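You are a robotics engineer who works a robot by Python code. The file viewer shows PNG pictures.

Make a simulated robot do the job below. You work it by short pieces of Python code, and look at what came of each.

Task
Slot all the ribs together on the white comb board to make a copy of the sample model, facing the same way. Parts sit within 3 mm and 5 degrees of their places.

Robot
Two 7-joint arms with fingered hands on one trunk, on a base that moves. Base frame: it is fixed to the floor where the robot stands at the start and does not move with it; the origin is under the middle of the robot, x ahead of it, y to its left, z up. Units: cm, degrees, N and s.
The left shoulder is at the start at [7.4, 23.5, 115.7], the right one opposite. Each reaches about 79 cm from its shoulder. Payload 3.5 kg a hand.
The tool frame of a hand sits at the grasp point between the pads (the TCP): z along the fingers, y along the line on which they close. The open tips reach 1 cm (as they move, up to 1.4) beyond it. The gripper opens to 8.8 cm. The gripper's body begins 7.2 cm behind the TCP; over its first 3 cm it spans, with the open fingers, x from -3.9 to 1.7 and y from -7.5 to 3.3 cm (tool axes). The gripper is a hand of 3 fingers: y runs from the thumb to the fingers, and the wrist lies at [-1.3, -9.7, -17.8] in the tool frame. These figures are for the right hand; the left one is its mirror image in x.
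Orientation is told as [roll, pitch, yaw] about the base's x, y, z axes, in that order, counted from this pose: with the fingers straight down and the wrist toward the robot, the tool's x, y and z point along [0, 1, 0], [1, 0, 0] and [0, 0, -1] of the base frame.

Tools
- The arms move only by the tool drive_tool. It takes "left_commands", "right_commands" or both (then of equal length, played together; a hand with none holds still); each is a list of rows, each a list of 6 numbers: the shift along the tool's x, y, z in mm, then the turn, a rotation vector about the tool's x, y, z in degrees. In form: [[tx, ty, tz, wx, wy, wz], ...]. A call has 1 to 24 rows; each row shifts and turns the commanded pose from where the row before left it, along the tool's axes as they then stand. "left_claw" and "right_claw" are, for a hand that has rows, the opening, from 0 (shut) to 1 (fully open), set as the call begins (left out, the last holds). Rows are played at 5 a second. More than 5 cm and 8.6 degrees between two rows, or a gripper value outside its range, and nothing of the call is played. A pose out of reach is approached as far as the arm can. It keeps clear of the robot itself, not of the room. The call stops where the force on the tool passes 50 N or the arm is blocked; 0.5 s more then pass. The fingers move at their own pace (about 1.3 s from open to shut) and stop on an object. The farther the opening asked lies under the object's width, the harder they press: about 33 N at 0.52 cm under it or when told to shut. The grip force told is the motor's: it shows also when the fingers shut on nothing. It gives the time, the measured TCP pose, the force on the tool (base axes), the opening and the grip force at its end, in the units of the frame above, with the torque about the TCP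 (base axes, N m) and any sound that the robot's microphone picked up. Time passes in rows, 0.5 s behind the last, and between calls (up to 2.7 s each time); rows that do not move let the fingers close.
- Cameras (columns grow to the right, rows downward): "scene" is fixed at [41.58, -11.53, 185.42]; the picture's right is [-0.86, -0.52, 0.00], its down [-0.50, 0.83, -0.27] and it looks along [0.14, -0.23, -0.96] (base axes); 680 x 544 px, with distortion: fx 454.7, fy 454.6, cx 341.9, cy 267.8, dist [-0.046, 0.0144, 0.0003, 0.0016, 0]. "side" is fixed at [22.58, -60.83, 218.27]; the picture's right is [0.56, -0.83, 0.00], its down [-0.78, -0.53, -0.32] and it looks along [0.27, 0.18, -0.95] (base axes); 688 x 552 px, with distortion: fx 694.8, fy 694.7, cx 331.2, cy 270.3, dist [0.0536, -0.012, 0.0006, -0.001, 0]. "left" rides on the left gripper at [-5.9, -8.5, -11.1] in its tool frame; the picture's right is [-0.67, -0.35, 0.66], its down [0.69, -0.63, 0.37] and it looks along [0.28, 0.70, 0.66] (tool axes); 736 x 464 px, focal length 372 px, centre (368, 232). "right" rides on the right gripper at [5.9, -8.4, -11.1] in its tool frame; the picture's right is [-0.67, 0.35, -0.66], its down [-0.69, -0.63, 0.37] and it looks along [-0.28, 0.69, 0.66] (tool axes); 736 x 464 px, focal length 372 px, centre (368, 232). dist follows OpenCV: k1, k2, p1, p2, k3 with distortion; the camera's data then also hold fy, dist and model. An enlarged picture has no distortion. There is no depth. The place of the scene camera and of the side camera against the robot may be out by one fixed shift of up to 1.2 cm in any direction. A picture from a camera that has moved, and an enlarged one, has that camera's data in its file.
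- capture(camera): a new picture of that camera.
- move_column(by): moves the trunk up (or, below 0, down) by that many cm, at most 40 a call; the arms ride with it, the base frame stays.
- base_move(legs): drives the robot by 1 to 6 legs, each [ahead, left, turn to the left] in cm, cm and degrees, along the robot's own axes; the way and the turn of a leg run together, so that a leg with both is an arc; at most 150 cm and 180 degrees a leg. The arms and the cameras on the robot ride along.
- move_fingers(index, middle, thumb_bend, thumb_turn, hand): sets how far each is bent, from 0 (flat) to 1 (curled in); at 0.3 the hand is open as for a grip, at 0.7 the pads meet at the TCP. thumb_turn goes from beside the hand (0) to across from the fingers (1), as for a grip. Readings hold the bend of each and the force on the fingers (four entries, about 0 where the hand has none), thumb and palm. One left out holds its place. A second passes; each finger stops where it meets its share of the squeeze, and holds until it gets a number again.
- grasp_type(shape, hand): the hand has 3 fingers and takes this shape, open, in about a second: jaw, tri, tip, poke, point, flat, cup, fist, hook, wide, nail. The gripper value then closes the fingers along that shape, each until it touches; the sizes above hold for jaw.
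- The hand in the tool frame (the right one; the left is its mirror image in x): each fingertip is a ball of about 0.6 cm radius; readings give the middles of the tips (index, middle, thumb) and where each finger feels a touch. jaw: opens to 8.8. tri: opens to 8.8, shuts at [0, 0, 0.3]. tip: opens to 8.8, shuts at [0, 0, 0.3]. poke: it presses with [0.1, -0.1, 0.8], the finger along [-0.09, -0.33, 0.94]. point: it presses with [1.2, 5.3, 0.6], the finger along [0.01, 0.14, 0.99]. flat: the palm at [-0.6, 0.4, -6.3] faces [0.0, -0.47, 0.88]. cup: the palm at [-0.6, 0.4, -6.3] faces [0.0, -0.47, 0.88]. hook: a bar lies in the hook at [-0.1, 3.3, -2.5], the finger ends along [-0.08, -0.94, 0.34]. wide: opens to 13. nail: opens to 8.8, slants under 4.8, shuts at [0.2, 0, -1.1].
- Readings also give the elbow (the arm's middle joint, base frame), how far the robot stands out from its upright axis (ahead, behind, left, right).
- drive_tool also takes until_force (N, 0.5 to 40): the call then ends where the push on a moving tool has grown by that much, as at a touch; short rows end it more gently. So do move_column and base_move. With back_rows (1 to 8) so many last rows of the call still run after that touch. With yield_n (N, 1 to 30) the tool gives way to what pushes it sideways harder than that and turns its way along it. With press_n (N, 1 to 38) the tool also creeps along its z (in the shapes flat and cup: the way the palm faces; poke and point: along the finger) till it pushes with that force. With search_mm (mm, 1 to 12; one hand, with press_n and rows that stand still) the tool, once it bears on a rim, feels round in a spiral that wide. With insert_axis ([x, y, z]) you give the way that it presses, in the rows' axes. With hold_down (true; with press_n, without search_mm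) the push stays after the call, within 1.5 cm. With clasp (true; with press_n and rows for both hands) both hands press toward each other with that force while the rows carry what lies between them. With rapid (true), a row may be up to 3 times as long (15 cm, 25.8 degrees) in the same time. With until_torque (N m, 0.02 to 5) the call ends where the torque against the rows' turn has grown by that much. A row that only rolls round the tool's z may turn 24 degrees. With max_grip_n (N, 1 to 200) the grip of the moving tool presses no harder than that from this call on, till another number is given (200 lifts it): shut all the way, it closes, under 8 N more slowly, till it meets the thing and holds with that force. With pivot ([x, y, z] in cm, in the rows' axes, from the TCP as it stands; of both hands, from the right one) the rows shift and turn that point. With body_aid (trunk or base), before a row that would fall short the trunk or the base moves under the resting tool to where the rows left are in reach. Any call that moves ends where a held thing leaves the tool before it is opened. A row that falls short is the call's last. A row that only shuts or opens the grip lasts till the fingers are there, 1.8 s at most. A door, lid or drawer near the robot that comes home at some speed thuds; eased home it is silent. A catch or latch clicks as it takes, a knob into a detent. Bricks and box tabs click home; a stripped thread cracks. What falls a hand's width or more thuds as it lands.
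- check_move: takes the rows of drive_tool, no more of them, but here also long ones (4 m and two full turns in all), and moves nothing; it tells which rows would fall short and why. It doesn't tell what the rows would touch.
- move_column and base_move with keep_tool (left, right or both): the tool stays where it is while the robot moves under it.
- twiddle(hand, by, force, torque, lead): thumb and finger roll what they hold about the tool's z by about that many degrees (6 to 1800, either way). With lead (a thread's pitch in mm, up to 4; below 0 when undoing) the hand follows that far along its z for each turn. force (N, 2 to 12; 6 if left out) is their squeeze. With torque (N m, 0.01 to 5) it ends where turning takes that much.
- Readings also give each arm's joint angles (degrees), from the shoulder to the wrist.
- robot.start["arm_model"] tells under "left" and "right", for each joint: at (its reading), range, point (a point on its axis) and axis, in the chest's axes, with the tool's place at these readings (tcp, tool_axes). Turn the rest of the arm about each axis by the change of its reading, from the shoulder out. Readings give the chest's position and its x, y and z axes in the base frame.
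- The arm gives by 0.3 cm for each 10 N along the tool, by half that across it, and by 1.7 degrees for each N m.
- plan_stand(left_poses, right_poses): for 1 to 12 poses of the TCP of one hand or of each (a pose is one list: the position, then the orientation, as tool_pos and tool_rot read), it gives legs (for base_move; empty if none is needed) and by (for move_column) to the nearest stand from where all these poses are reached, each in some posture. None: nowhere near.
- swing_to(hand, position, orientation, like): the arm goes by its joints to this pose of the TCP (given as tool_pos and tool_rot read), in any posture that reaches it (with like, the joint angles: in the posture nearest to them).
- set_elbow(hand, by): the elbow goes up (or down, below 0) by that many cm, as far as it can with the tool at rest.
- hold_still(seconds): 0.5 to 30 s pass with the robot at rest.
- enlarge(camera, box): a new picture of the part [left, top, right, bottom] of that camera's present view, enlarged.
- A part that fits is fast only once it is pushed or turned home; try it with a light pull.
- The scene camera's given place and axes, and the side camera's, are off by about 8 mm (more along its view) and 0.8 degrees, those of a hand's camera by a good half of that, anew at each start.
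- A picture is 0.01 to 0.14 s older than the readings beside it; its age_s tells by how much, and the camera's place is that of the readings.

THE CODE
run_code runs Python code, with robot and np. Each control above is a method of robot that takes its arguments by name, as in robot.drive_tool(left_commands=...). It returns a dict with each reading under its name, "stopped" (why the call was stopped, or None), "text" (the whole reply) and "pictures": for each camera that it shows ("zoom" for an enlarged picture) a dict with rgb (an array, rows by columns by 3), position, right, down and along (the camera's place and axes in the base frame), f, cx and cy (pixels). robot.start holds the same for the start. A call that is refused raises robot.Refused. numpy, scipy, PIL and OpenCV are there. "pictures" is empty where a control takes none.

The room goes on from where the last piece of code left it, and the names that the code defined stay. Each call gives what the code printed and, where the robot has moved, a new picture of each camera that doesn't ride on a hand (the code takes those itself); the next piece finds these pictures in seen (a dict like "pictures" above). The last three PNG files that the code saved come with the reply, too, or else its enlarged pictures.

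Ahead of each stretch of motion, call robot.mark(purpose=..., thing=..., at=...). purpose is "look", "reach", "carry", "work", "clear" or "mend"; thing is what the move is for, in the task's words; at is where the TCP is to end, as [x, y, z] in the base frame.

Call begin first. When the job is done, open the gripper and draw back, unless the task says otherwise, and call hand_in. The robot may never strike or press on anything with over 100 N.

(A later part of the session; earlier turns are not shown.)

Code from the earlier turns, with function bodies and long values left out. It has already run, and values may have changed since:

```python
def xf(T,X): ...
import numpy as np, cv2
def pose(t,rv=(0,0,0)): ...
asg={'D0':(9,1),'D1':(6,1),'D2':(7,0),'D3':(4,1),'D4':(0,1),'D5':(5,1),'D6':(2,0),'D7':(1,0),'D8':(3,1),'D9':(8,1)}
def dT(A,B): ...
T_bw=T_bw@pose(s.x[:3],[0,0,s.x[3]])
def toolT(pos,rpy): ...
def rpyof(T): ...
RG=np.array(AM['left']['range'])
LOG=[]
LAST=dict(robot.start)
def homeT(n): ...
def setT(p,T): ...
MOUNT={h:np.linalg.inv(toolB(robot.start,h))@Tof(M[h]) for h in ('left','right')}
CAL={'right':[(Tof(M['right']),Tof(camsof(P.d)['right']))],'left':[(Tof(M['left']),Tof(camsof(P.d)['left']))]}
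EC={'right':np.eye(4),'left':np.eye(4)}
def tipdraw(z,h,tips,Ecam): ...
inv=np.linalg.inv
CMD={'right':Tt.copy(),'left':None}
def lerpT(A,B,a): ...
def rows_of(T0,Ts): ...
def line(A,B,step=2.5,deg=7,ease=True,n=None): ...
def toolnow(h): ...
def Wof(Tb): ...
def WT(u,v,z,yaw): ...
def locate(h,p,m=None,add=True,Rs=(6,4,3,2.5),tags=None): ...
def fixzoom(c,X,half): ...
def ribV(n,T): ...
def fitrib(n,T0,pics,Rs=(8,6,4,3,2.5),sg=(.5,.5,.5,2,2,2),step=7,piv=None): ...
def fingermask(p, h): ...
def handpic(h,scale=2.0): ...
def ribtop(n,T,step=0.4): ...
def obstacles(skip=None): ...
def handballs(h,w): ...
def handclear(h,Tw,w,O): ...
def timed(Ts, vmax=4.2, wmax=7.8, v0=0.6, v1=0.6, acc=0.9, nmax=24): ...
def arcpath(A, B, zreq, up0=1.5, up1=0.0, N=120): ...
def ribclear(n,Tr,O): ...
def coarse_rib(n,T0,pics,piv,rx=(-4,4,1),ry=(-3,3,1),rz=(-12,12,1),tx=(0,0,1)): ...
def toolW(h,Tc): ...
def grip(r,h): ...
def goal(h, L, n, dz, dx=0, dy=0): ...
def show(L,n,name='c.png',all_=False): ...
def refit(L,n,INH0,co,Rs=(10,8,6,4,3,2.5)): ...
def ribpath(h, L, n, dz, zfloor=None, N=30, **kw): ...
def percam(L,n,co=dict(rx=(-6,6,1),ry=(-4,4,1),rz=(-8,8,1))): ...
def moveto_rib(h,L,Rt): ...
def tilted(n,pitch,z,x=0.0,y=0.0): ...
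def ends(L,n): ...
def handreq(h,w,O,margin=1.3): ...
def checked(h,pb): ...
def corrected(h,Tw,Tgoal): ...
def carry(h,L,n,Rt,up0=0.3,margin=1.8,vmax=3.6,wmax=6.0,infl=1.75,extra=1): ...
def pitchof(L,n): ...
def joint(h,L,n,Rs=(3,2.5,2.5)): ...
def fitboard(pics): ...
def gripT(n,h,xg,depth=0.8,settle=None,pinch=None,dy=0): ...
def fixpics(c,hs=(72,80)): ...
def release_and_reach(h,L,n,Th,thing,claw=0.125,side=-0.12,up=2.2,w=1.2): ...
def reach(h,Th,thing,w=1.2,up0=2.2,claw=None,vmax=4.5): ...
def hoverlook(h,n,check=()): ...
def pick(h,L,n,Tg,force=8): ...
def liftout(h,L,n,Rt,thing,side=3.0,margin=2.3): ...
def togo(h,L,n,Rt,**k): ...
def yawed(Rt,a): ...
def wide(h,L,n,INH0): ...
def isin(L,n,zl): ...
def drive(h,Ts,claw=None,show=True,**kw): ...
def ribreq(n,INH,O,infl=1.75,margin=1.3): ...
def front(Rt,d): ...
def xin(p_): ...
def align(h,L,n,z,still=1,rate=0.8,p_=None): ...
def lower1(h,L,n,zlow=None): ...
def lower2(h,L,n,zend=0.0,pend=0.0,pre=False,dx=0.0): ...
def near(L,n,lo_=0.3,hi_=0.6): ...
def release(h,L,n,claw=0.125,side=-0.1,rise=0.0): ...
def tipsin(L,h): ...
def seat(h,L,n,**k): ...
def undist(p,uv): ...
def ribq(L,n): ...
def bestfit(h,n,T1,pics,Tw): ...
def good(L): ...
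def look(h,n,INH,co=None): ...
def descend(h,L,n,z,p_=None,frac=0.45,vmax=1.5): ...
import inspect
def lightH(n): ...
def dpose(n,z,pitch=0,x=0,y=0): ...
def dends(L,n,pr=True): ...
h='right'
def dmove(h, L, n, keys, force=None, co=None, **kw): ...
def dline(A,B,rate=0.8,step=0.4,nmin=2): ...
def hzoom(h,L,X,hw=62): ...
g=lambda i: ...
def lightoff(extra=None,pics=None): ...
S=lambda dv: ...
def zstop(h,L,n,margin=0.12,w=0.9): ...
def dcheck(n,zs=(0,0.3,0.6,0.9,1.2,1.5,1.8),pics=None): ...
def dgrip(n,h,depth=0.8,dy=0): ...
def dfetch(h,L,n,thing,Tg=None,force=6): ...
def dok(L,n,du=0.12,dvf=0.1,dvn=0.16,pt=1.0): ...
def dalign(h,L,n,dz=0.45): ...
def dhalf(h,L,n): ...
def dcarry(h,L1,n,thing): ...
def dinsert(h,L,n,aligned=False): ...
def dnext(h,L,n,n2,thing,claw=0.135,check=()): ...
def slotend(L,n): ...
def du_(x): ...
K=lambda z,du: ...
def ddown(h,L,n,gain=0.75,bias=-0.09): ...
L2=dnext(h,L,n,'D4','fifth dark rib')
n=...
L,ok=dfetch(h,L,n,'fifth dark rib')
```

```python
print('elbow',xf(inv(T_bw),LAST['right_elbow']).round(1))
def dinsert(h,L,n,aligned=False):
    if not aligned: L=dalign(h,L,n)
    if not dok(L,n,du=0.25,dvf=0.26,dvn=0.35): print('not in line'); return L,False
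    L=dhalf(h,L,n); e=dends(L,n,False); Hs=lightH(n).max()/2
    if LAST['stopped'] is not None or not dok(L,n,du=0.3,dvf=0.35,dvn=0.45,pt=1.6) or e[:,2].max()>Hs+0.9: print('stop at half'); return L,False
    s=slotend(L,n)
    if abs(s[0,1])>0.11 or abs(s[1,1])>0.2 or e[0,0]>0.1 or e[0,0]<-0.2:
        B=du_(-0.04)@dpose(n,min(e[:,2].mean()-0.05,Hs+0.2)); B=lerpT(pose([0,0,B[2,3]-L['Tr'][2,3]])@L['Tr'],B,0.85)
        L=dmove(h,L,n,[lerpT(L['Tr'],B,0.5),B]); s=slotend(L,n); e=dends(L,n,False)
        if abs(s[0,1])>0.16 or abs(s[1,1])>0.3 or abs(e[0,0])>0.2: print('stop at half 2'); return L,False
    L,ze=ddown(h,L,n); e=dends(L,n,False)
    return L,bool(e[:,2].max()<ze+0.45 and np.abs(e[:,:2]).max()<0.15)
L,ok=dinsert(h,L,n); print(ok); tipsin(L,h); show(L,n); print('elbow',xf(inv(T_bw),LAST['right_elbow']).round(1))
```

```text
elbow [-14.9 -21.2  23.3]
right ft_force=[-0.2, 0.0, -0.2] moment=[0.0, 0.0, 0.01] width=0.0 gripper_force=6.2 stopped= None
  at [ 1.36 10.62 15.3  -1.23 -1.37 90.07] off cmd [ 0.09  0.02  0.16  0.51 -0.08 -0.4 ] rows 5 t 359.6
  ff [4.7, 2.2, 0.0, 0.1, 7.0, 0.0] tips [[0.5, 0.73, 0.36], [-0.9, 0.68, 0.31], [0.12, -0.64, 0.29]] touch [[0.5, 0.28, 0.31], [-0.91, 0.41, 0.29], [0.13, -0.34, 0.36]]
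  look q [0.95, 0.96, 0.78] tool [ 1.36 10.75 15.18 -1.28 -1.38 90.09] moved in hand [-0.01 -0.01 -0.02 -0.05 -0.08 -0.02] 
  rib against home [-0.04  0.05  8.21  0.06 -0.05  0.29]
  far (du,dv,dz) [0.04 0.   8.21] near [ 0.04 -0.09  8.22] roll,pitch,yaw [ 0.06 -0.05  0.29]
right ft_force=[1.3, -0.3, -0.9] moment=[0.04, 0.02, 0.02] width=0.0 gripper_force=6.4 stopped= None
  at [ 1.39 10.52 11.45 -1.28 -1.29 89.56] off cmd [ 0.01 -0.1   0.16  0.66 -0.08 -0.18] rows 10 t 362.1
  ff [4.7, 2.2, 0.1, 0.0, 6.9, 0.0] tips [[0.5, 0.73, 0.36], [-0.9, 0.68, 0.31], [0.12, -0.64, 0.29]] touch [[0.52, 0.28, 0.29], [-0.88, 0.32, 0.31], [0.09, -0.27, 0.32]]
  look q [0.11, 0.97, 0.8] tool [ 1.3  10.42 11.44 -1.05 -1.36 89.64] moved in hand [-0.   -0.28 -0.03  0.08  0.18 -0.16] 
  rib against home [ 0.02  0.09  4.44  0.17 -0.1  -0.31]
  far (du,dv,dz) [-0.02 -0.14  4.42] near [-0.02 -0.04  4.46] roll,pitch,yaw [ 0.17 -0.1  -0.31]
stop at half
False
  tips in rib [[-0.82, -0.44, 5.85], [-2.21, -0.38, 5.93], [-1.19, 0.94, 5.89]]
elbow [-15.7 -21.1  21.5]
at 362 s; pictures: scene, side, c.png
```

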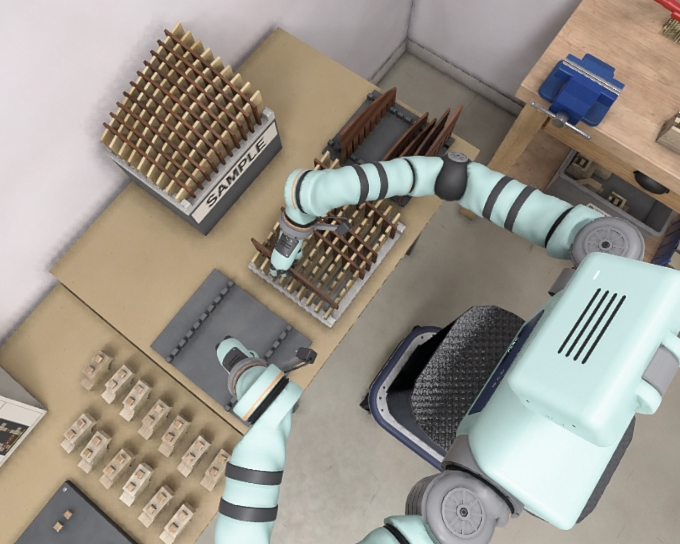

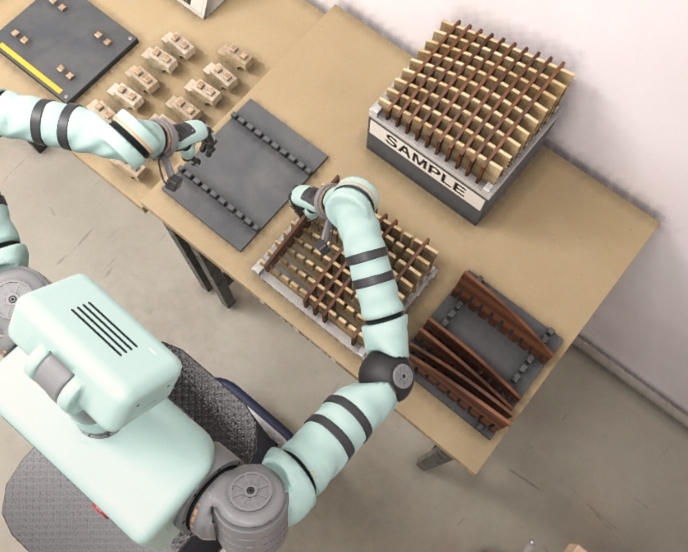

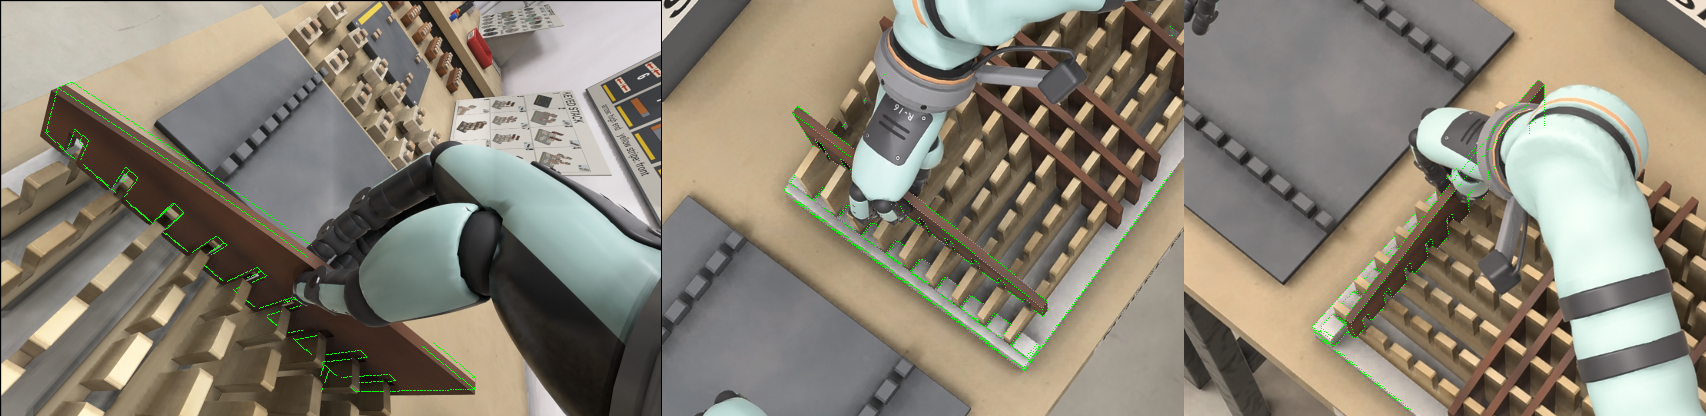

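```python
def refit(h,L,n,INH0):
    Tr,inf,sd=fitrib(n,L['Tr'],L['pics'][1:],Rs=(4,3,2.5)); Tw=Tr@inv(INH0); Tc=Tw@MOUNT[h]@EC[h]
    L2=joint(h,dict(Tw=Tw,Tr=Tr,pics=[setT(L['pics'][0],Tc)]+L['pics'][1:]),n,Rs=(4,3,2.5,2.5)); L2['q']=ribq(L2,n); L2['qT']=L2['Tr']
    print('  refit q',L2['q'],L2['inf'],'tool',np.r_[L2['Tw'][:3,3],rpyof(L2['Tw'])].round(2)); return L2
INH0=pose([0,0.28,0.03])@L['INH']
L2=refit(h,L,n,INH0); dends(L2,n); tipsin(L2,h); show(L2,n)
```

```text
  refit q [0.3, 0.96, 0.81] [(1413, 0.54, 0.65), (211, 0.17, 0.97), (242, 0.27, 0.82)] tool [ 1.32 10.04 11.5  -0.96 -1.56 89.58]
  far (du,dv,dz) [-0.02 -0.14  4.42] near [-0.02 -0.04  4.47] roll,pitch,yaw [ 0.2  -0.16 -0.31]
  tips in rib [[-0.83, -0.06, 5.91], [-2.23, -0.0, 5.99], [-1.21, 1.32, 5.95]]
at 362 s; pictures: c.png
```

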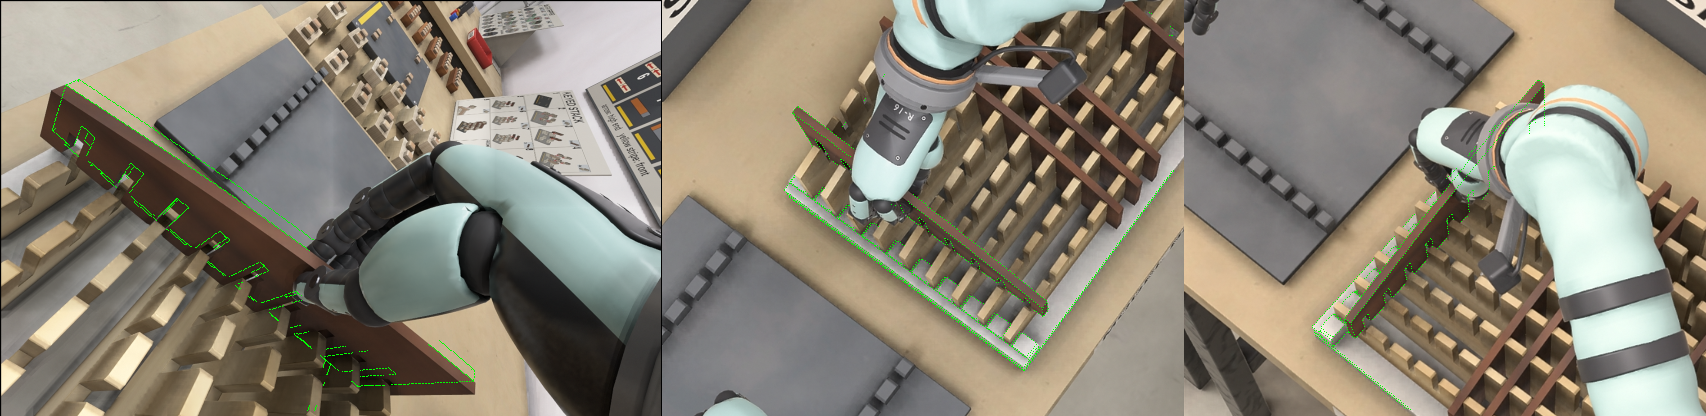

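```python
CAL[h].pop()
INH0=pose([0,-0.28,0.0])@L['INH']
L2=refit(h,L,n,INH0); dends(L2,n); tipsin(L2,h); show(L2,n)
if L2['q'][0]>0.7: L=L2
look0=look
def look(h,n,INH,co=None):
    L=look0(h,n,INH,co)
    if L['q'][0]<0.62 and max(L['q'][1:])>0.7:
        L2=refit(h,L,n,INH)
        if sum(L2['q'])>sum(L['q']): L=L2; CAL[h].pop()
    return L
print(slotend(L,n).round(2))
```

```text
refit q [0.86, 0.84, 0.8] [(1828, 0.47, 0.8), (209, 0.17, 0.79), (240, 0.4, 0.84)] tool [ 1.29 10.7  11.35 -1.15 -1.59 89.66]
  far (du,dv,dz) [-0.01 -0.07  4.38] near [-0.01 -0.    4.36] roll,pitch,yaw [-0.35  0.07 -0.19]
  tips in rib [[-0.82, -0.71, 5.82], [-2.22, -0.66, 5.9], [-1.19, 0.66, 5.87]]
[[-0.01 -0.08  4.38]
 [-0.01 -0.03  4.36]]
at 362 s; pictures: c.png
```

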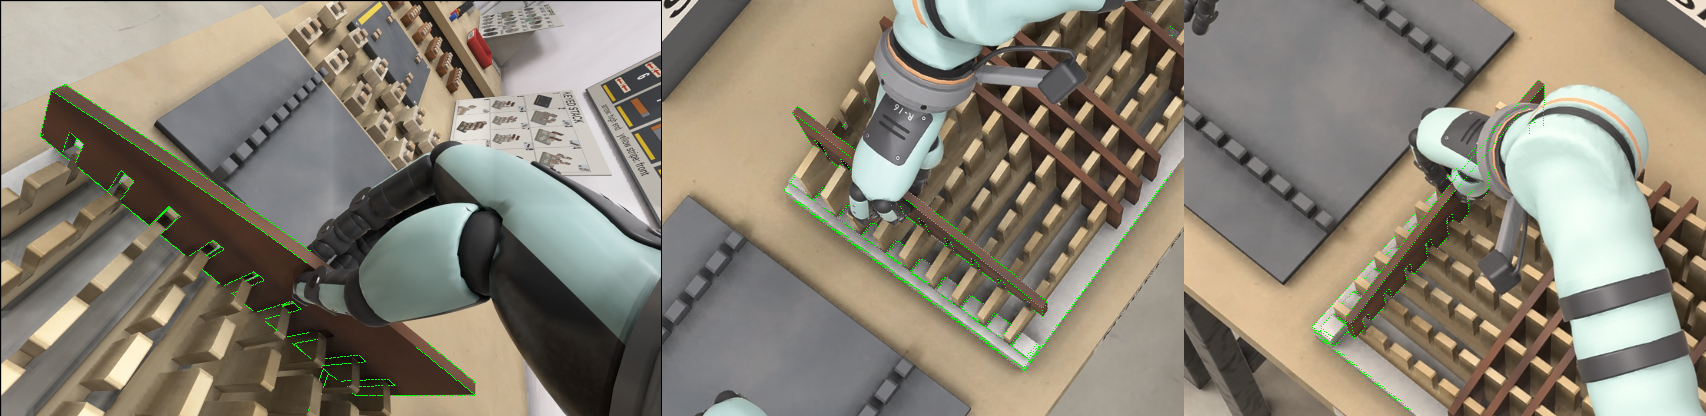

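```python
L,ze=ddown(h,L,n,gain=0.9); tipsin(L,h); show(L,n)
```

```text
stop at 1.4 slot ends [[-0.01, -0.08, 4.38], [-0.01, -0.03, 4.36]]
right ft_force=[-1.9, 0.6, 0.6] moment=[-0.03, -0.01, 0.06] width=0.0 gripper_force=5.0 stopped= stopped in row 7 (right hand): the force on the tool changed by as much as was asked; the commanded pose now lies on the row's line, as far along as the tool got
  at [ 1.24 10.79 10.36 -1.15 -1.4  89.54] off cmd [ 0.11  0.11  0.02  0.53 -0.02  0.02] rows 10 t 364.1
  ff [4.2, 2.8, 0.1, 0.0, 6.8, 0.0] tips [[0.5, 0.73, 0.36], [-0.9, 0.68, 0.31], [0.12, -0.64, 0.29]] touch [[0.51, 0.35, 0.33], [-0.94, 0.3, 0.26], [0.06, -0.29, 0.36]]
  look q [0.8, 0.87, 0.83] tool [ 1.23 10.76 10.24 -1.13 -1.36 89.62] moved in hand [ 0.08  0.    0.04 -0.5   2.75  0.24] 
  rib against home [-0.13 -0.05  3.24 -0.61  2.8   0.  ]
  far (du,dv,dz) [0.12 0.04 3.71] near [0.14 0.05 2.77] roll,pitch,yaw [-0.61  2.8   0.  ]
  tips in rib [[-0.9, -0.72, 5.8], [-2.3, -0.66, 5.81], [-1.27, 0.66, 5.84]]
at 364 s; pictures: scene, side, c.png
```

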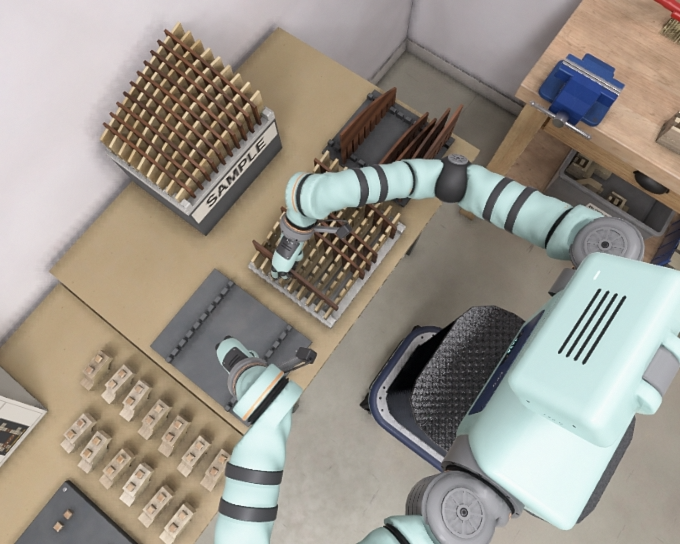

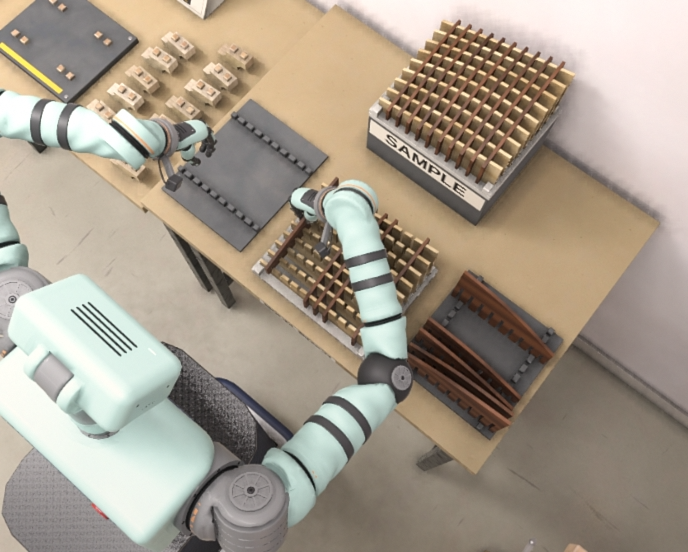

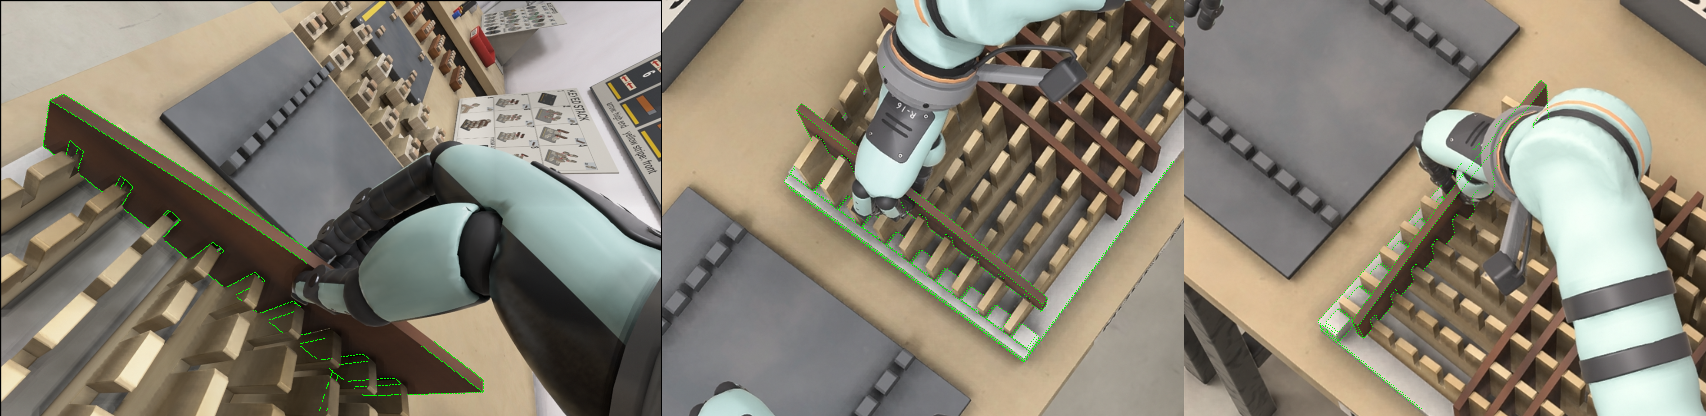

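```python
sg=1 if asg[n][1] else -1   # rib pitch sign that raises the far end
K=lambda z,du,p:du_(du)@dpose(n,z,pitch=sg*p)@pose([0,0,3.7],[-0.3,0,0])@pose([0,0,-3.7])
keys=[K(3.45,0.1,2.4),K(3.5,0.0,2.0),K(3.4,-0.08,2.0),K(3.25,-0.13,2.0),K(3.05,-0.13,1.7),K(2.8,-0.08,1.2),K(2.5,-0.02,0.6)]
L=dmove(h,L,n,keys,force=4,claw=0,max_grip_n=9); tipsin(L,h); show(L,n)
```

```text
right ft_force=[-0.6, -0.4, -1.5] moment=[0.01, 0.01, 0.03] width=0.02 gripper_force=9.1 stopped= None
  at [ 1.41 10.64  9.35  0.99 -1.33 89.7 ] off cmd [ 0.02 -0.06  0.24  0.27 -0.07 -0.18] rows 7 t 366.0
  ff [6.0, 3.7, 0.1, 0.0, 9.7, 0.0] tips [[0.48, 0.74, 0.27], [-0.9, 0.68, 0.31], [0.12, -0.64, 0.29]] touch [[0.51, 0.29, 0.27], [-0.91, 0.3, 0.32], [0.15, -0.3, 0.28]]
  look q [0.79, 0.89, 0.82] tool [ 1.36 10.85  9.4   0.9  -1.48 89.76] moved in hand [-0.05 -0.02  0.    1.77 -0.48 -0.41] 
  rib against home [-0.05  0.    2.46  1.02  0.29 -0.24]
  far (du,dv,dz) [ 0.05 -0.04  2.51] near [0.05 0.04 2.41] roll,pitch,yaw [ 1.02  0.29 -0.24]
  tips in rib [[-0.86, -0.7, 5.91], [-2.24, -0.64, 5.83], [-1.22, 0.68, 5.82]]
at 366 s; pictures: scene, side, c.png
```

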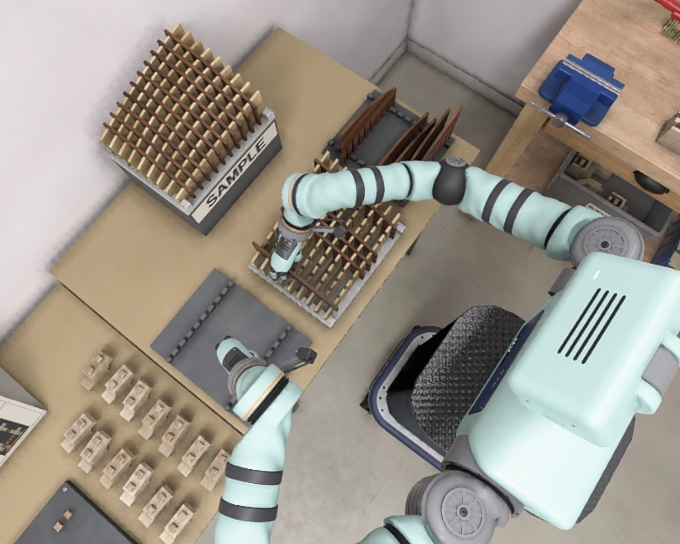

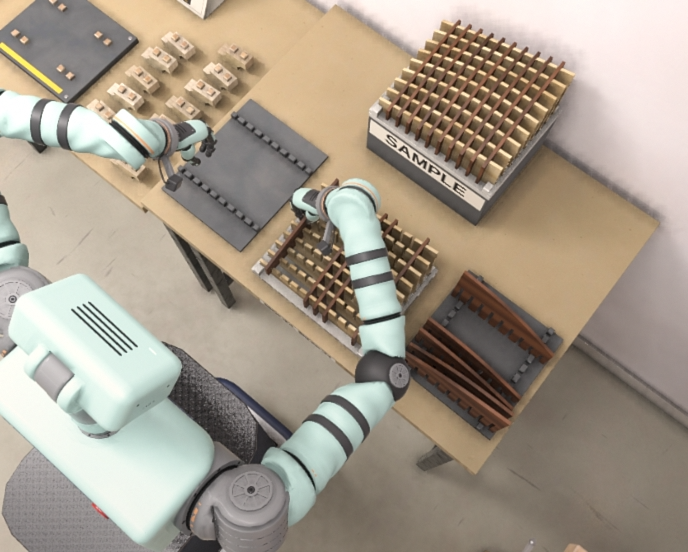

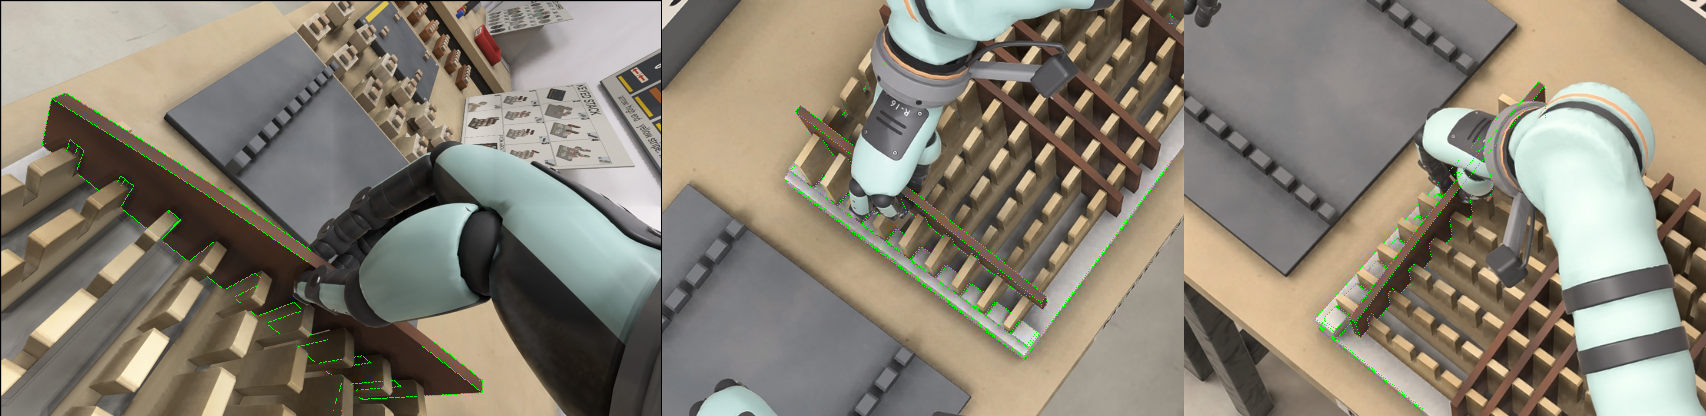

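```python
L,ze=ddown(h,L,n); e=dends(L,n,False)
if e[:,2].max()<ze+0.35 and LAST['stopped'] is None:
    L2=dnext(h,L,n,'D9','sixth dark rib')
    if L2 is not None: L=L2; n='D9'
show(L,n); print('elbow',xf(inv(T_bw),LAST['right_elbow']).round(1))
```

```text
stop at 1.6 slot ends [[0.03, 0.04, 2.49], [0.04, 0.07, 2.42]]
right ft_force=[-0.9, 0.4, -1.1] moment=[-0.03, 0.06, 0.03] width=0.02 gripper_force=8.2 stopped= None
  at [ 1.51 10.63  8.58  1.2  -2.13 90.23] off cmd [-0.09  0.04  0.14  0.47 -0.13 -0.49] rows 3 t 366.9
  ff [6.4, 3.8, 0.0, 0.0, 9.5, 0.0] tips [[0.48, 0.74, 0.42], [-0.9, 0.68, 0.31], [0.12, -0.64, 0.29]] touch [[0.59, 0.29, 0.33], [-0.8, 0.32, 0.31], [0.1, -0.32, 0.32]]
  look q [0.76, 0.87, 0.8] tool [ 1.33 10.69  8.57  1.08 -2.44 90.32] moved in hand [-0.   -0.    0.02 -1.94  0.37 -0.03] 
  rib against home [-0.04 -0.13  1.65 -1.88  0.47  0.3 ]
  far (du,dv,dz) [0.04 0.18 1.73] near [0.04 0.08 1.57] roll,pitch,yaw [-1.88  0.47  0.3 ]
right ft_force=[0.4, -0.2, 0.0] moment=[0.0, 0.02, -0.02] width=1.19 gripper_force=0.1 stopped= None
  at [ 1.54 10.54  9.02  1.19 -2.07 90.17] off cmd [-0.12 -0.04 -0.    0.53 -0.15 -0.42] rows 4 t 369.0
  ff [0.0, 0.0, 0.0, 0.0, 0.0, 0.0] tips [[0.45, 1.2, 0.43], [-0.92, 1.17, 0.32], [0.09, -1.31, 0.25]] touch None
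  placed D4 [(105, 105, 0.13, 0.95), (114, 126, 0.31, 0.75)] against home [ 0.01 -0.05  0.02 -0.69 -0.12  0.09]
17 hand clear [0.6, 1.8, 2.4, 2.1, 1.7, 1.5, 1.6, 1.5, 1.7, 2.4, 4.1, 4.4, 3.2, 2.3, 1.8, 1.4, 1.2]
right ft_force=[-0.1, 0.1, 0.0] moment=[0.02, -0.03, 0.02] width=1.19 gripper_force=0.0 stopped= None
  at [ -6.62 -31.57  13.79  -0.14  -2.3   -2.65] off cmd [ 0.17  0.14  0.1   0.   -0.13 -0.34] rows 17 t 373.6
cam fit {'n': 1695, 'tot': 1710, 'med': 0.35, 'in1': 0.82} tool in W [ -6.67 -31.64  13.81  -0.21  -2.22  -2.63] minus predicted [-0.04 -0.07  0.02]
  target D9 [(630, 636, 0.28, 0.94), (215, 221, 0.22, 0.88), (188, 197, 0.14, 0.91)] against model [-0.   -0.    0.01 -0.03  0.01  0.02]
  placed D4 [(128, 129, 0.12, 0.99), (129, 129, 0.15, 0.82)] against home [ 0.01 -0.06  0.02 -0.78 -0.15  0.12]
  joint [(2130, 0.34, 0.82), (313, 0.18, 0.9), (279, 0.13, 0.88)] [ 0.   -0.01 -0.   -0.04  0.05  0.  ] tool [ -6.66 -31.63  13.81  -0.22  -2.23  -2.63] cmd [ -6.77 -31.73  13.88   0.    -2.3   -3.  ]
grip clear 0.8
elbow [-40.7 -48.5  34.7]
at 374 s; pictures: scene, side, c.png
```

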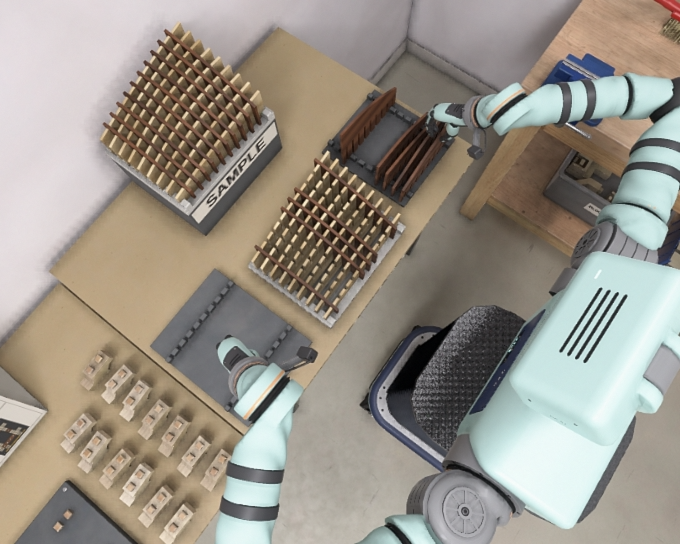

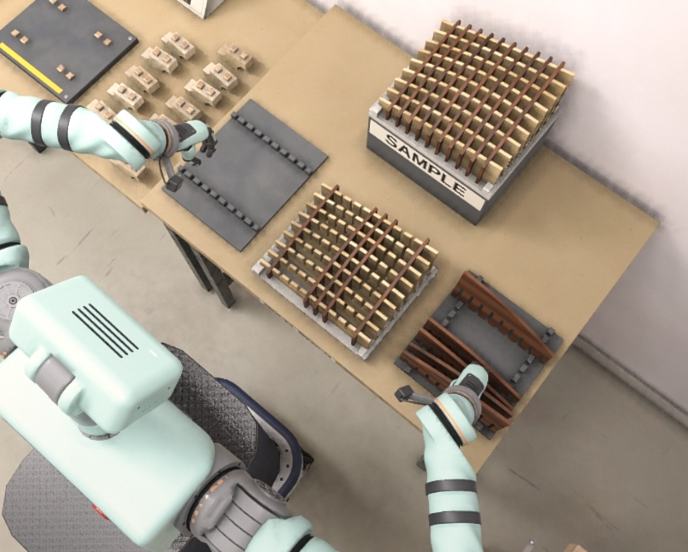

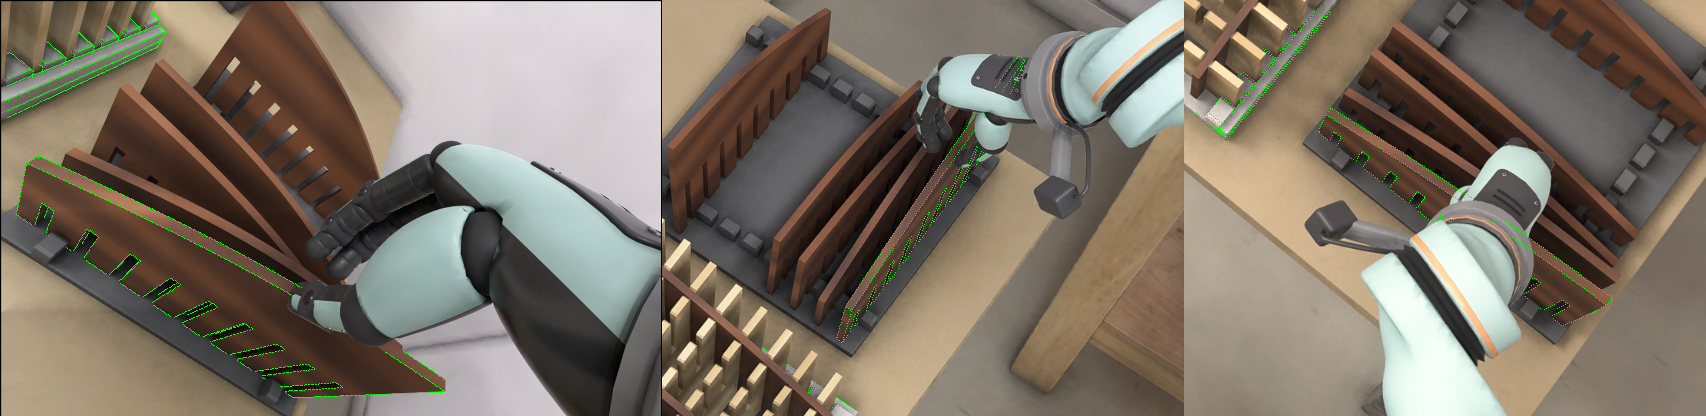

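```python
L,ok=dfetch(h,L,n,'sixth dark rib',force=8); print(ok)
if L.get('pics'): show(L,n)
```

```text
right ft_force=[1.0, 1.1, -0.1] moment=[-0.02, -0.01, 0.0] width=1.19 gripper_force=0.0 stopped= None
  at [ -6.71 -31.71  11.4   -0.07  -2.32  -3.19] off cmd [ 0.12  0.16 -0.04  0.05 -0.29 -0.19] rows 4 t 375.1
right ft_force=[0.4, 0.1, 0.1] moment=[0.0, 0.0, 0.05] width=0.41 gripper_force=7.9 stopped= None
  at [ -6.71 -31.71  11.39  -0.07  -2.32  -3.17] off cmd [ 0.11  0.17 -0.03  0.05 -0.28 -0.2 ] rows 2 t 376.2
  ff [4.5, 2.5, 0.0, 0.0, 6.7, 0.0] tips [[0.54, 0.58, 0.29], [-0.92, 0.68, 0.32], [0.08, -0.82, 0.21]] touch [[0.48, 0.22, 0.33], [-0.97, 0.26, 0.32], [0.01, -0.43, 0.17]]
10 rib clear [0.0, 0.0, 1.4, 1.8, 1.7, 1.7, 2.3, 3.6, 4.3, 4.5]
right ft_force=[-0.2, 0.4, -0.4] moment=[0.01, 0.01, -0.02] width=0.32 gripper_force=7.9 stopped= None
  at [ -6.07 -30.21  25.83   0.19  -2.33   2.99] off cmd [ 0.05  0.26  0.14  0.03 -0.01 -0.38] rows 10 t 379.4
  ff [4.5, 2.4, 0.0, 0.1, 6.8, 0.1] tips [[0.43, 0.53, 0.41], [-0.92, 0.68, 0.32], [-0.11, -0.8, 0.25]] touch [[0.49, 0.2, 0.27], [-1.02, 0.32, 0.31], [-0.12, -0.43, 0.17]]
  look q [0.89, 0.8, 0.78] tool [ -6.25 -30.15  25.94   0.09  -2.3    3.02] moved in hand [-0.08  0.04 -0.07  2.8   0.64  1.37] 
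  rib against home [  6.96  20.8   14.17   2.65  -1.49 -82.57]
  tips in rib [[-0.76, -0.65, 10.62], [-2.12, -0.69, 10.7], [-1.2, 0.73, 10.66]]
19 rib clear [4.7, 5.0, 5.4, 5.7, 6.3, 7.1, 7.3, 7.2, 7.4, 6.6, 5.8, 5.2, 3.4, 2.8, 2.9, 2.3, 1.8, 1.2, 0.9] hand clear 12.2
right hand would fall short: row 15, 16, 17 (row 15: joint 2, 5 at its end (1 is at the shoulder); short by 1.3 cm and 4.0 degrees; another posture of the arm reaches the last pose; with body_aid the robot looks for a place from which the rows are in reach)
right fingertips at the last pose, as now bent (base frame): [[60.9, -44.8, 109.9], [62.3, -44.9, 110.0], [61.3, -46.2, 110.0]]
False
at 379 s; pictures: scene, side, c.png
```

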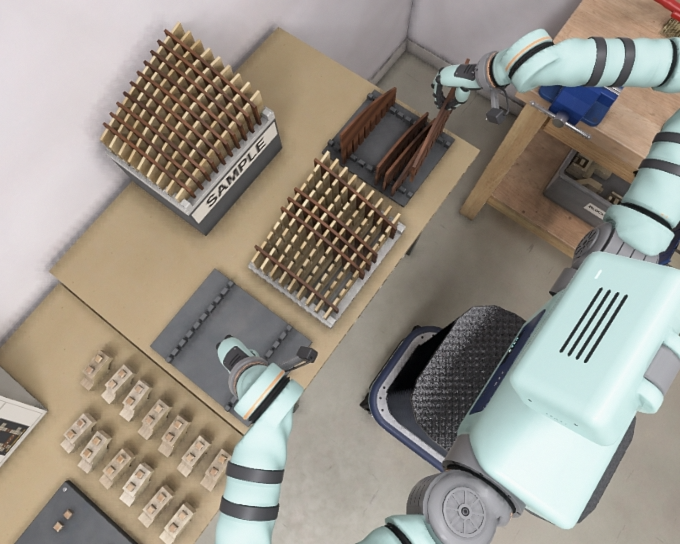

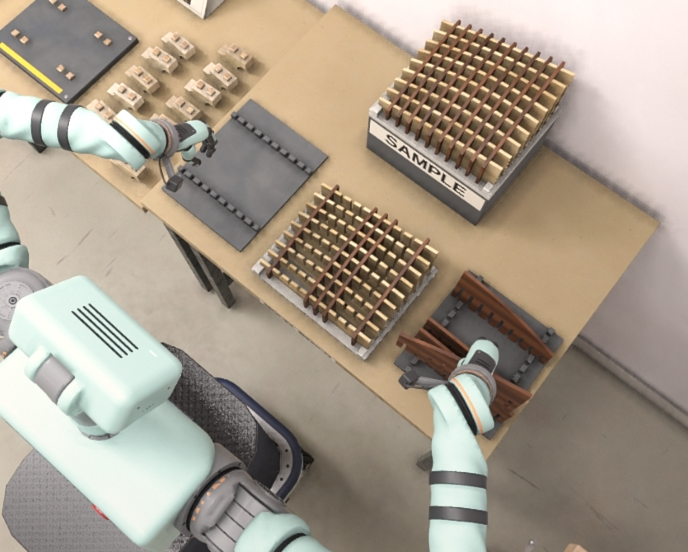

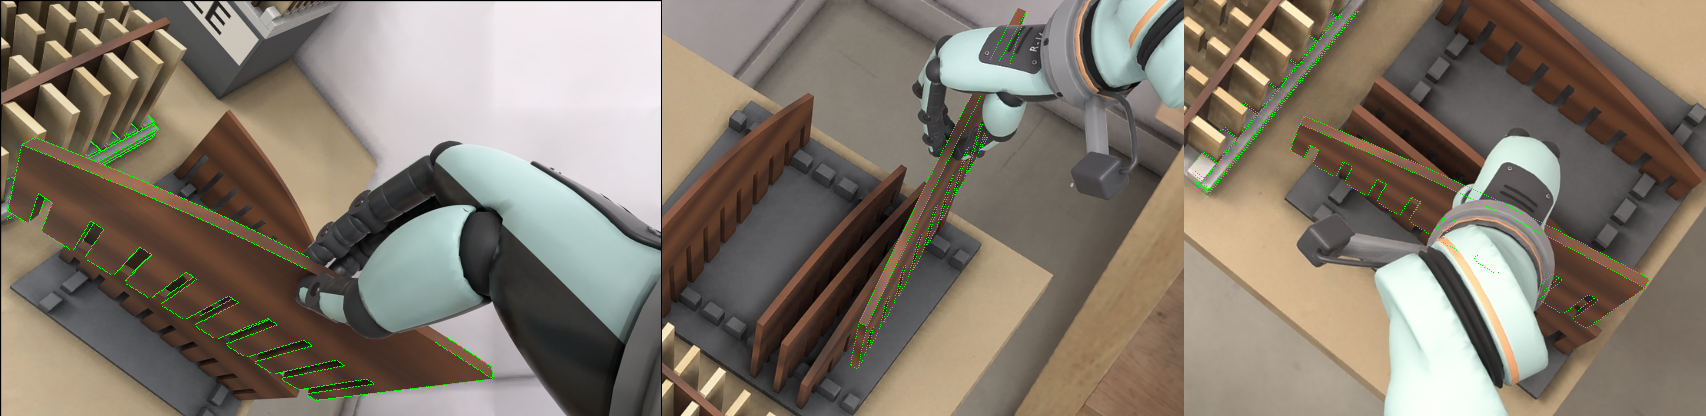

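```python
print([k for k in LAST if k.startswith('right')]); jk=[k for k in LAST if k.startswith('right') and 'joint' in k][0]
for r_ in LOG[-52:]:
    if 'right_tool_pos' in r_: print(r_['clock'],Wof(toolT(r_['right_tool_pos'],r_['right_tool_rot'])).round(0),np.round(r_[jk]),xf(inv(T_bw),r_['right_elbow']).round(0))
print(RG)
```

```text
['right_tool_pos', 'right_tool_rot', 'right_ft_force', 'right_moment', 'right_width', 'right_gripper_force', 'right_shape', 'right_bend', 'right_finger forces', 'right_fingertips', 'right_joint angles', 'right_elbow', "right joints allow a turn about the tool's z of", 'right_mean force', 'right_touch']
260.8 [  2. -11.  19.  -4.  -2.  86.] [ 76.  62. -49.  93. 135. -85. -19.] [-21. -39.  30.]
261.9 [  1. -11.  18.  -3.  -1.  86.] [ 76.  62. -49.  93. 134. -85. -18.] [-21. -39.  30.]
263.9 [  1. -11.  17.  -3.  -1.  86.] [ 74.  61. -50.  92. 133. -84. -20.] [-21. -39.  29.]
265.8 [  1. -11.  13.  -3.  -1.  86.] [ 70.  60. -50.  92. 130. -81. -23.] [-22. -39.  27.]
267.9 [  1. -11.  14.  -3.  -1.  86.] [ 70.  60. -50.  92. 130. -81. -22.] [-22. -39.  28.]
271.4 [ 13. -32.  13.  -0.  -3.  -3.] [ 73.  73. -60.  84.  86. -65.  54.] [-25. -42.  31.]
272.9 [ 13. -32.  11.  -0.  -3.  -3.] [ 70.  72. -61.  83.  83. -62.  54.] [-25. -42.  30.]
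274.0 [ 13. -32.  11.  -0.  -3.  -3.] [ 70.  72. -60.  83.  83. -62.  54.] [-25. -42.  30.]
276.7 [ 12. -30.  28.   0.  -2.   2.] [ 87.  74. -55.  79. 103. -84.  49.] [-25. -41.  37.]
281.7 [ 1. -4. 24.  0. -2. 89.] [ 85.  50. -46.  85. 138. -96.  -6.] [-17. -33.  32.]
282.7 [ 1. -4. 24. -1. -1. 91.] [ 84.  50. -46.  86. 137. -96.  -8.] [-17. -33.  31.]
286.0 [ 1. -4. 18. -1. -1. 91.] [ 77.  49. -46.  88. 131. -92. -12.] [-18. -33.  28.]
289.3 [ 1. -3. 13. -1. -1. 90.] [ 72.  47. -47.  88. 125. -88. -15.] [-18. -33.  25.]
291.2 [ 1. -4. 13. -1. -1. 90.] [ 72.  47. -47.  88. 126. -88. -15.] [-18. -33.  25.]
295.7 [  8. -31.  13.  -0.  -2.  -3.] [ 61.  79. -49.  98.  83. -69.  61.] [-29. -45.  30.]
297.5 [  8. -32.  10.   0.  -2.  -3.] [ 60.  78. -52.  96.  80. -66.  61.] [-29. -45.  29.]
298.5 [  7. -32.  10.   0.  -2.  -3.] [ 59.  78. -51.  97.  79. -65.  62.] [-30. -45.  30.]
299.4 [  7. -32.  10.   0.  -2.  -3.] [ 59.  78. -51.  97.  79. -65.  62.] [-30. -45.  30.]
301.6 [  7. -30.  22.   0.  -2.   1.] [ 71.  82. -48.  97.  97. -79.  58.] [-28. -45.  34.]
306.8 [ 1.  1. 22.  0. -4. 88.] [ 82.  42. -44.  85. 129. -93.  -3.] [-16. -30.  29.]
307.7 [ 1.  1. 22.  1. -2. 89.] [ 83.  42. -45.  83. 130. -95.  -3.] [-16. -29.  29.]
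310.7 [ 1.  1. 16.  1. -2. 89.] [ 76.  40. -45.  85. 124. -91.  -7.] [-16. -30.  25.]
313.8 [ 1.  1. 12.  1. -1. 88.] [ 72.  39. -46.  85. 120. -88.  -9.] [-17. -30.  24.]
315.8 [ 1.  1. 12.  1. -1. 88.] [ 72.  39. -46.  85. 120. -88.  -9.] [-17. -30.  24.]
320.3 [  3. -32.  13.  -0.  -3.  -3.] [ 52.  85. -41. 109.  82. -71.  66.] [-33. -47.  31.]
321.8 [  3. -32.  10.   0.  -2.  -3.] [ 49.  83. -42. 108.  78. -68.  66.] [-33. -47.  29.]
322.8 [  3. -32.  10.   0.  -2.  -3.] [ 49.  83. -42. 108.  78. -68.  66.] [-33. -47.  29.]
325.0 [  3. -30.  24.   0.  -2.   1.] [ 65.  87. -38. 106. 101. -84.  61.] [-32. -46.  35.]
330.0 [ 1. -1. 23.  0. -3. 89.] [  80.   42.  -38.   84.  132. -101.   -2.] [-16. -30.  28.]
330.7 [ 1. -1. 22.  0. -4. 90.] [  79.   42.  -37.   84.  132. -101.   -4.] [-16. -30.  28.]
333.9 [ 1. -1. 17. -0. -4. 91.] [ 72.  41. -38.  87. 126. -97.  -8.] [-17. -31.  24.]
335.8 [ 1. -1. 16.  0. -4. 91.] [ 71.  40. -38.  86. 125. -96.  -9.] [-17. -31.  23.]
336.6 [ 1. -1. 16.  0. -3. 90.] [ 72.  41. -38.  86. 126. -97.  -8.] [-17. -30.  24.]
338.2 [ 1. -1. 16.  1. -3. 90.] [ 71.  41. -38.  86. 125. -96.  -8.] [-17. -31.  24.]
340.2 [ 1. -1. 15.  2. -3. 90.] [ 71.  40. -39.  85. 125. -96.  -8.] [-17. -30.  23.]
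342.2 [ 1. -1. 12.  1. -2. 89.] [ 68.  39. -39.  86. 121. -94. -10.] [-18. -31.  22.]
344.2 [ 1. -1. 13.  1. -2. 89.] [ 68.  39. -39.  86. 121. -94. -10.] [-18. -30.  22.]
348.5 [  5. -32.   9.   0.  -2.  -3.] [ 44.  74. -32. 101.  77. -74.  61.] [-31. -46.  25.]
350.0 [  5. -32.   7.  -0.  -3.  -3.] [ 42.  72. -33. 101.  72. -71.  61.] [-31. -45.  24.]
351.1 [  5. -32.   7.  -0.  -3.  -3.] [ 42.  72. -33. 101.  72. -71.  61.] [-31. -45.  24.]
353.0 [  5. -30.  15.  -0.  -3.   0.] [ 50.  76. -31. 103.  85. -80.  61.] [-30. -45.  28.]
358.3 [ 1. 11. 16. -0. -4. 89.] [ 77.  23. -40.  77. 111. -92.  -2.] [-15. -21.  23.]
359.6 [ 1. 11. 15. -1. -2. 90.] [ 78.  23. -42.  76. 112. -94.  -3.] [-15. -21.  23.]
362.1 [ 1. 11. 11. -1. -2. 90.] [ 74.  22. -42.  76. 107. -90.  -6.] [-16. -21.  21.]
364.1 [ 1. 11. 10. -1. -2. 90.] [ 73.  22. -43.  76. 106. -89.  -7.] [-16. -21.  20.]
366.0 [ 1. 11. 10.  1. -2. 90.] [ 73.  20. -43.  73. 108. -90.  -8.] [-16. -21.  20.]
366.9 [ 1. 11.  9.  1. -2. 90.] [ 72.  20. -42.  73. 108. -89. -10.] [-16. -21.  20.]
369.0 [ 1. 11.  9.  1. -2. 90.] [ 72.  20. -42.  73. 108. -89. -10.] [-16. -21.  20.]
373.6 [ -6. -32.  14.   0.  -2.  -3.] [ 16.  99.  -9. 127.  82. -66.  73.] [-41. -49.  35.]
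375.1 [ -7. -32.  11.  -0.  -2.  -3.] [ 14.  95. -10. 128.  77. -68.  74.] [-41. -49.  32.]
376.2 [ -7. -32.  11.  -0.  -2.  -3.] [ 14.  95. -10. 128.  77. -68.  74.] [-41. -49.  32.]
379.4 [ -6. -30.  26.   0.  -2.   3.] [ 11. 115.  10. 120. 111. -64.  57.] [-42. -46.  43.]
[[ -66.  170.]
 [ -23.  147.]
 [-147.  147.]
 [   2.  144.]
 [-164.  164.]
 [-164.  164.]
 [-172.  172.]]
at 379 s; pictures: none, as the robot has not moved
```

```python
src=inspect.getsource(arcpath).replace('def arcpath(A,B,zreq,','def arcpath2(A,B,zreq,f,').replace('lerpT(A,B,a)','f(a)').replace('lerpT(A,B,x)','f(x)'); exec(src)
def carry2(h,L,n,Rt,lag=1.0,bulge=0.0,up0=0.3,margin=1.3,vmax=3.4,wmax=6.5,infl=2.2,extra=2):
    O=obstacles(n); Dc=inv(L['Tw'])@inv(T_bw)@CMD[h]; B=Rt@inv(L['INH']); A=L['Tw']
    def f(a):
        T=lerpT(A,B,a**lag); T[:3,3]=A[:3,3]*(1-a)+B[:3,3]*a+[bulge*4*a*(1-a),0,0]; return T
    path=timed(arcpath2(A,B,ribreq(n,L['INH'],O,infl=infl,margin=margin),f,up0=up0),vmax=vmax,wmax=wmax,v0=0.5,v1=0.3,acc=0.6)
    print(lag,bulge,len(path),'rib clear',round(min(ribclear(n,T@L['INH'],O) for T in path[:-3]),1),'zmax',round(max(T[2,3] for T in path),1))
    pb=[T_bw@T@Dc for T in path]; pb+=[pb[-1]]*max(0,min(extra,24-len(pb))); return pb
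Rt=dpose(n,lightH(n).max()+1.1)
for lag,bulge in ((1,3),(1.4,0),(1.4,3),(1.8,2),(0.75,0),(1,6),(1.4,6)):
    pb=carry2(h,L,n,Rt,lag,bulge)
    if len(pb)<=24: print('   ',robot.check_move(right_commands=rows_of(CMD[h],pb))['text'][:170].split('\n')[0])
```

```text
1 3 19 rib clear 2.3 zmax 28.9
    right hand would fall short: row 14, 15, 16, 17 (row 14: joint 2, 5 at its end (1 is at the shoulder); short by 1.2 cm and 4.0 degrees; another posture of the arm reaches
1.4 0 19 rib clear 2.2 zmax 28.9
    right hand would fall short: row 15, 16, 17 (row 15: joint 2, 5 at its end (1 is at the shoulder); short by 1.0 cm and 4.0 degrees; another posture of the arm reaches the
1.4 3 19 rib clear 2.2 zmax 28.9
    right hand would fall short: row 14, 15, 16, 17 (row 14: joint 2, 5 at its end (1 is at the shoulder); short by 1.4 cm and 6.0 degrees; another posture of the arm reaches
1.8 2 19 rib clear 2.1 zmax 28.9
    right hand would fall short: row 14, 15, 16, 17 (row 14: joint 2, 5 at its end (1 is at the shoulder); short by 1.1 cm and 6.0 degrees; another posture of the arm reaches
0.75 0 19 rib clear 2.4 zmax 28.9
    right hand would fall short: row 15, 16, 17 (row 15: joint 1, 2, 5 at its end (1 is at the shoulder); short by 1.1 cm and 3.0 degrees; another posture of the arm reaches 
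1 6 19 rib clear 2.3 zmax 28.9
    right hand would fall short: row 12, 13, 14, 15, 16, 18 (row 12: joint 2, 5 at its end (1 is at the shoulder); short by 0.6 cm and 2.0 degrees; another posture of the arm
1.4 6 19 rib clear 2.2 zmax 28.9
    right hand would fall short: row 13, 14, 15, 16, 17 (row 13: joint 1, 2 at its end (1 is at the shoulder); short by 1.4 cm and 7.0 degrees; another posture of the arm rea
at 379 s; pictures: scene, side
```

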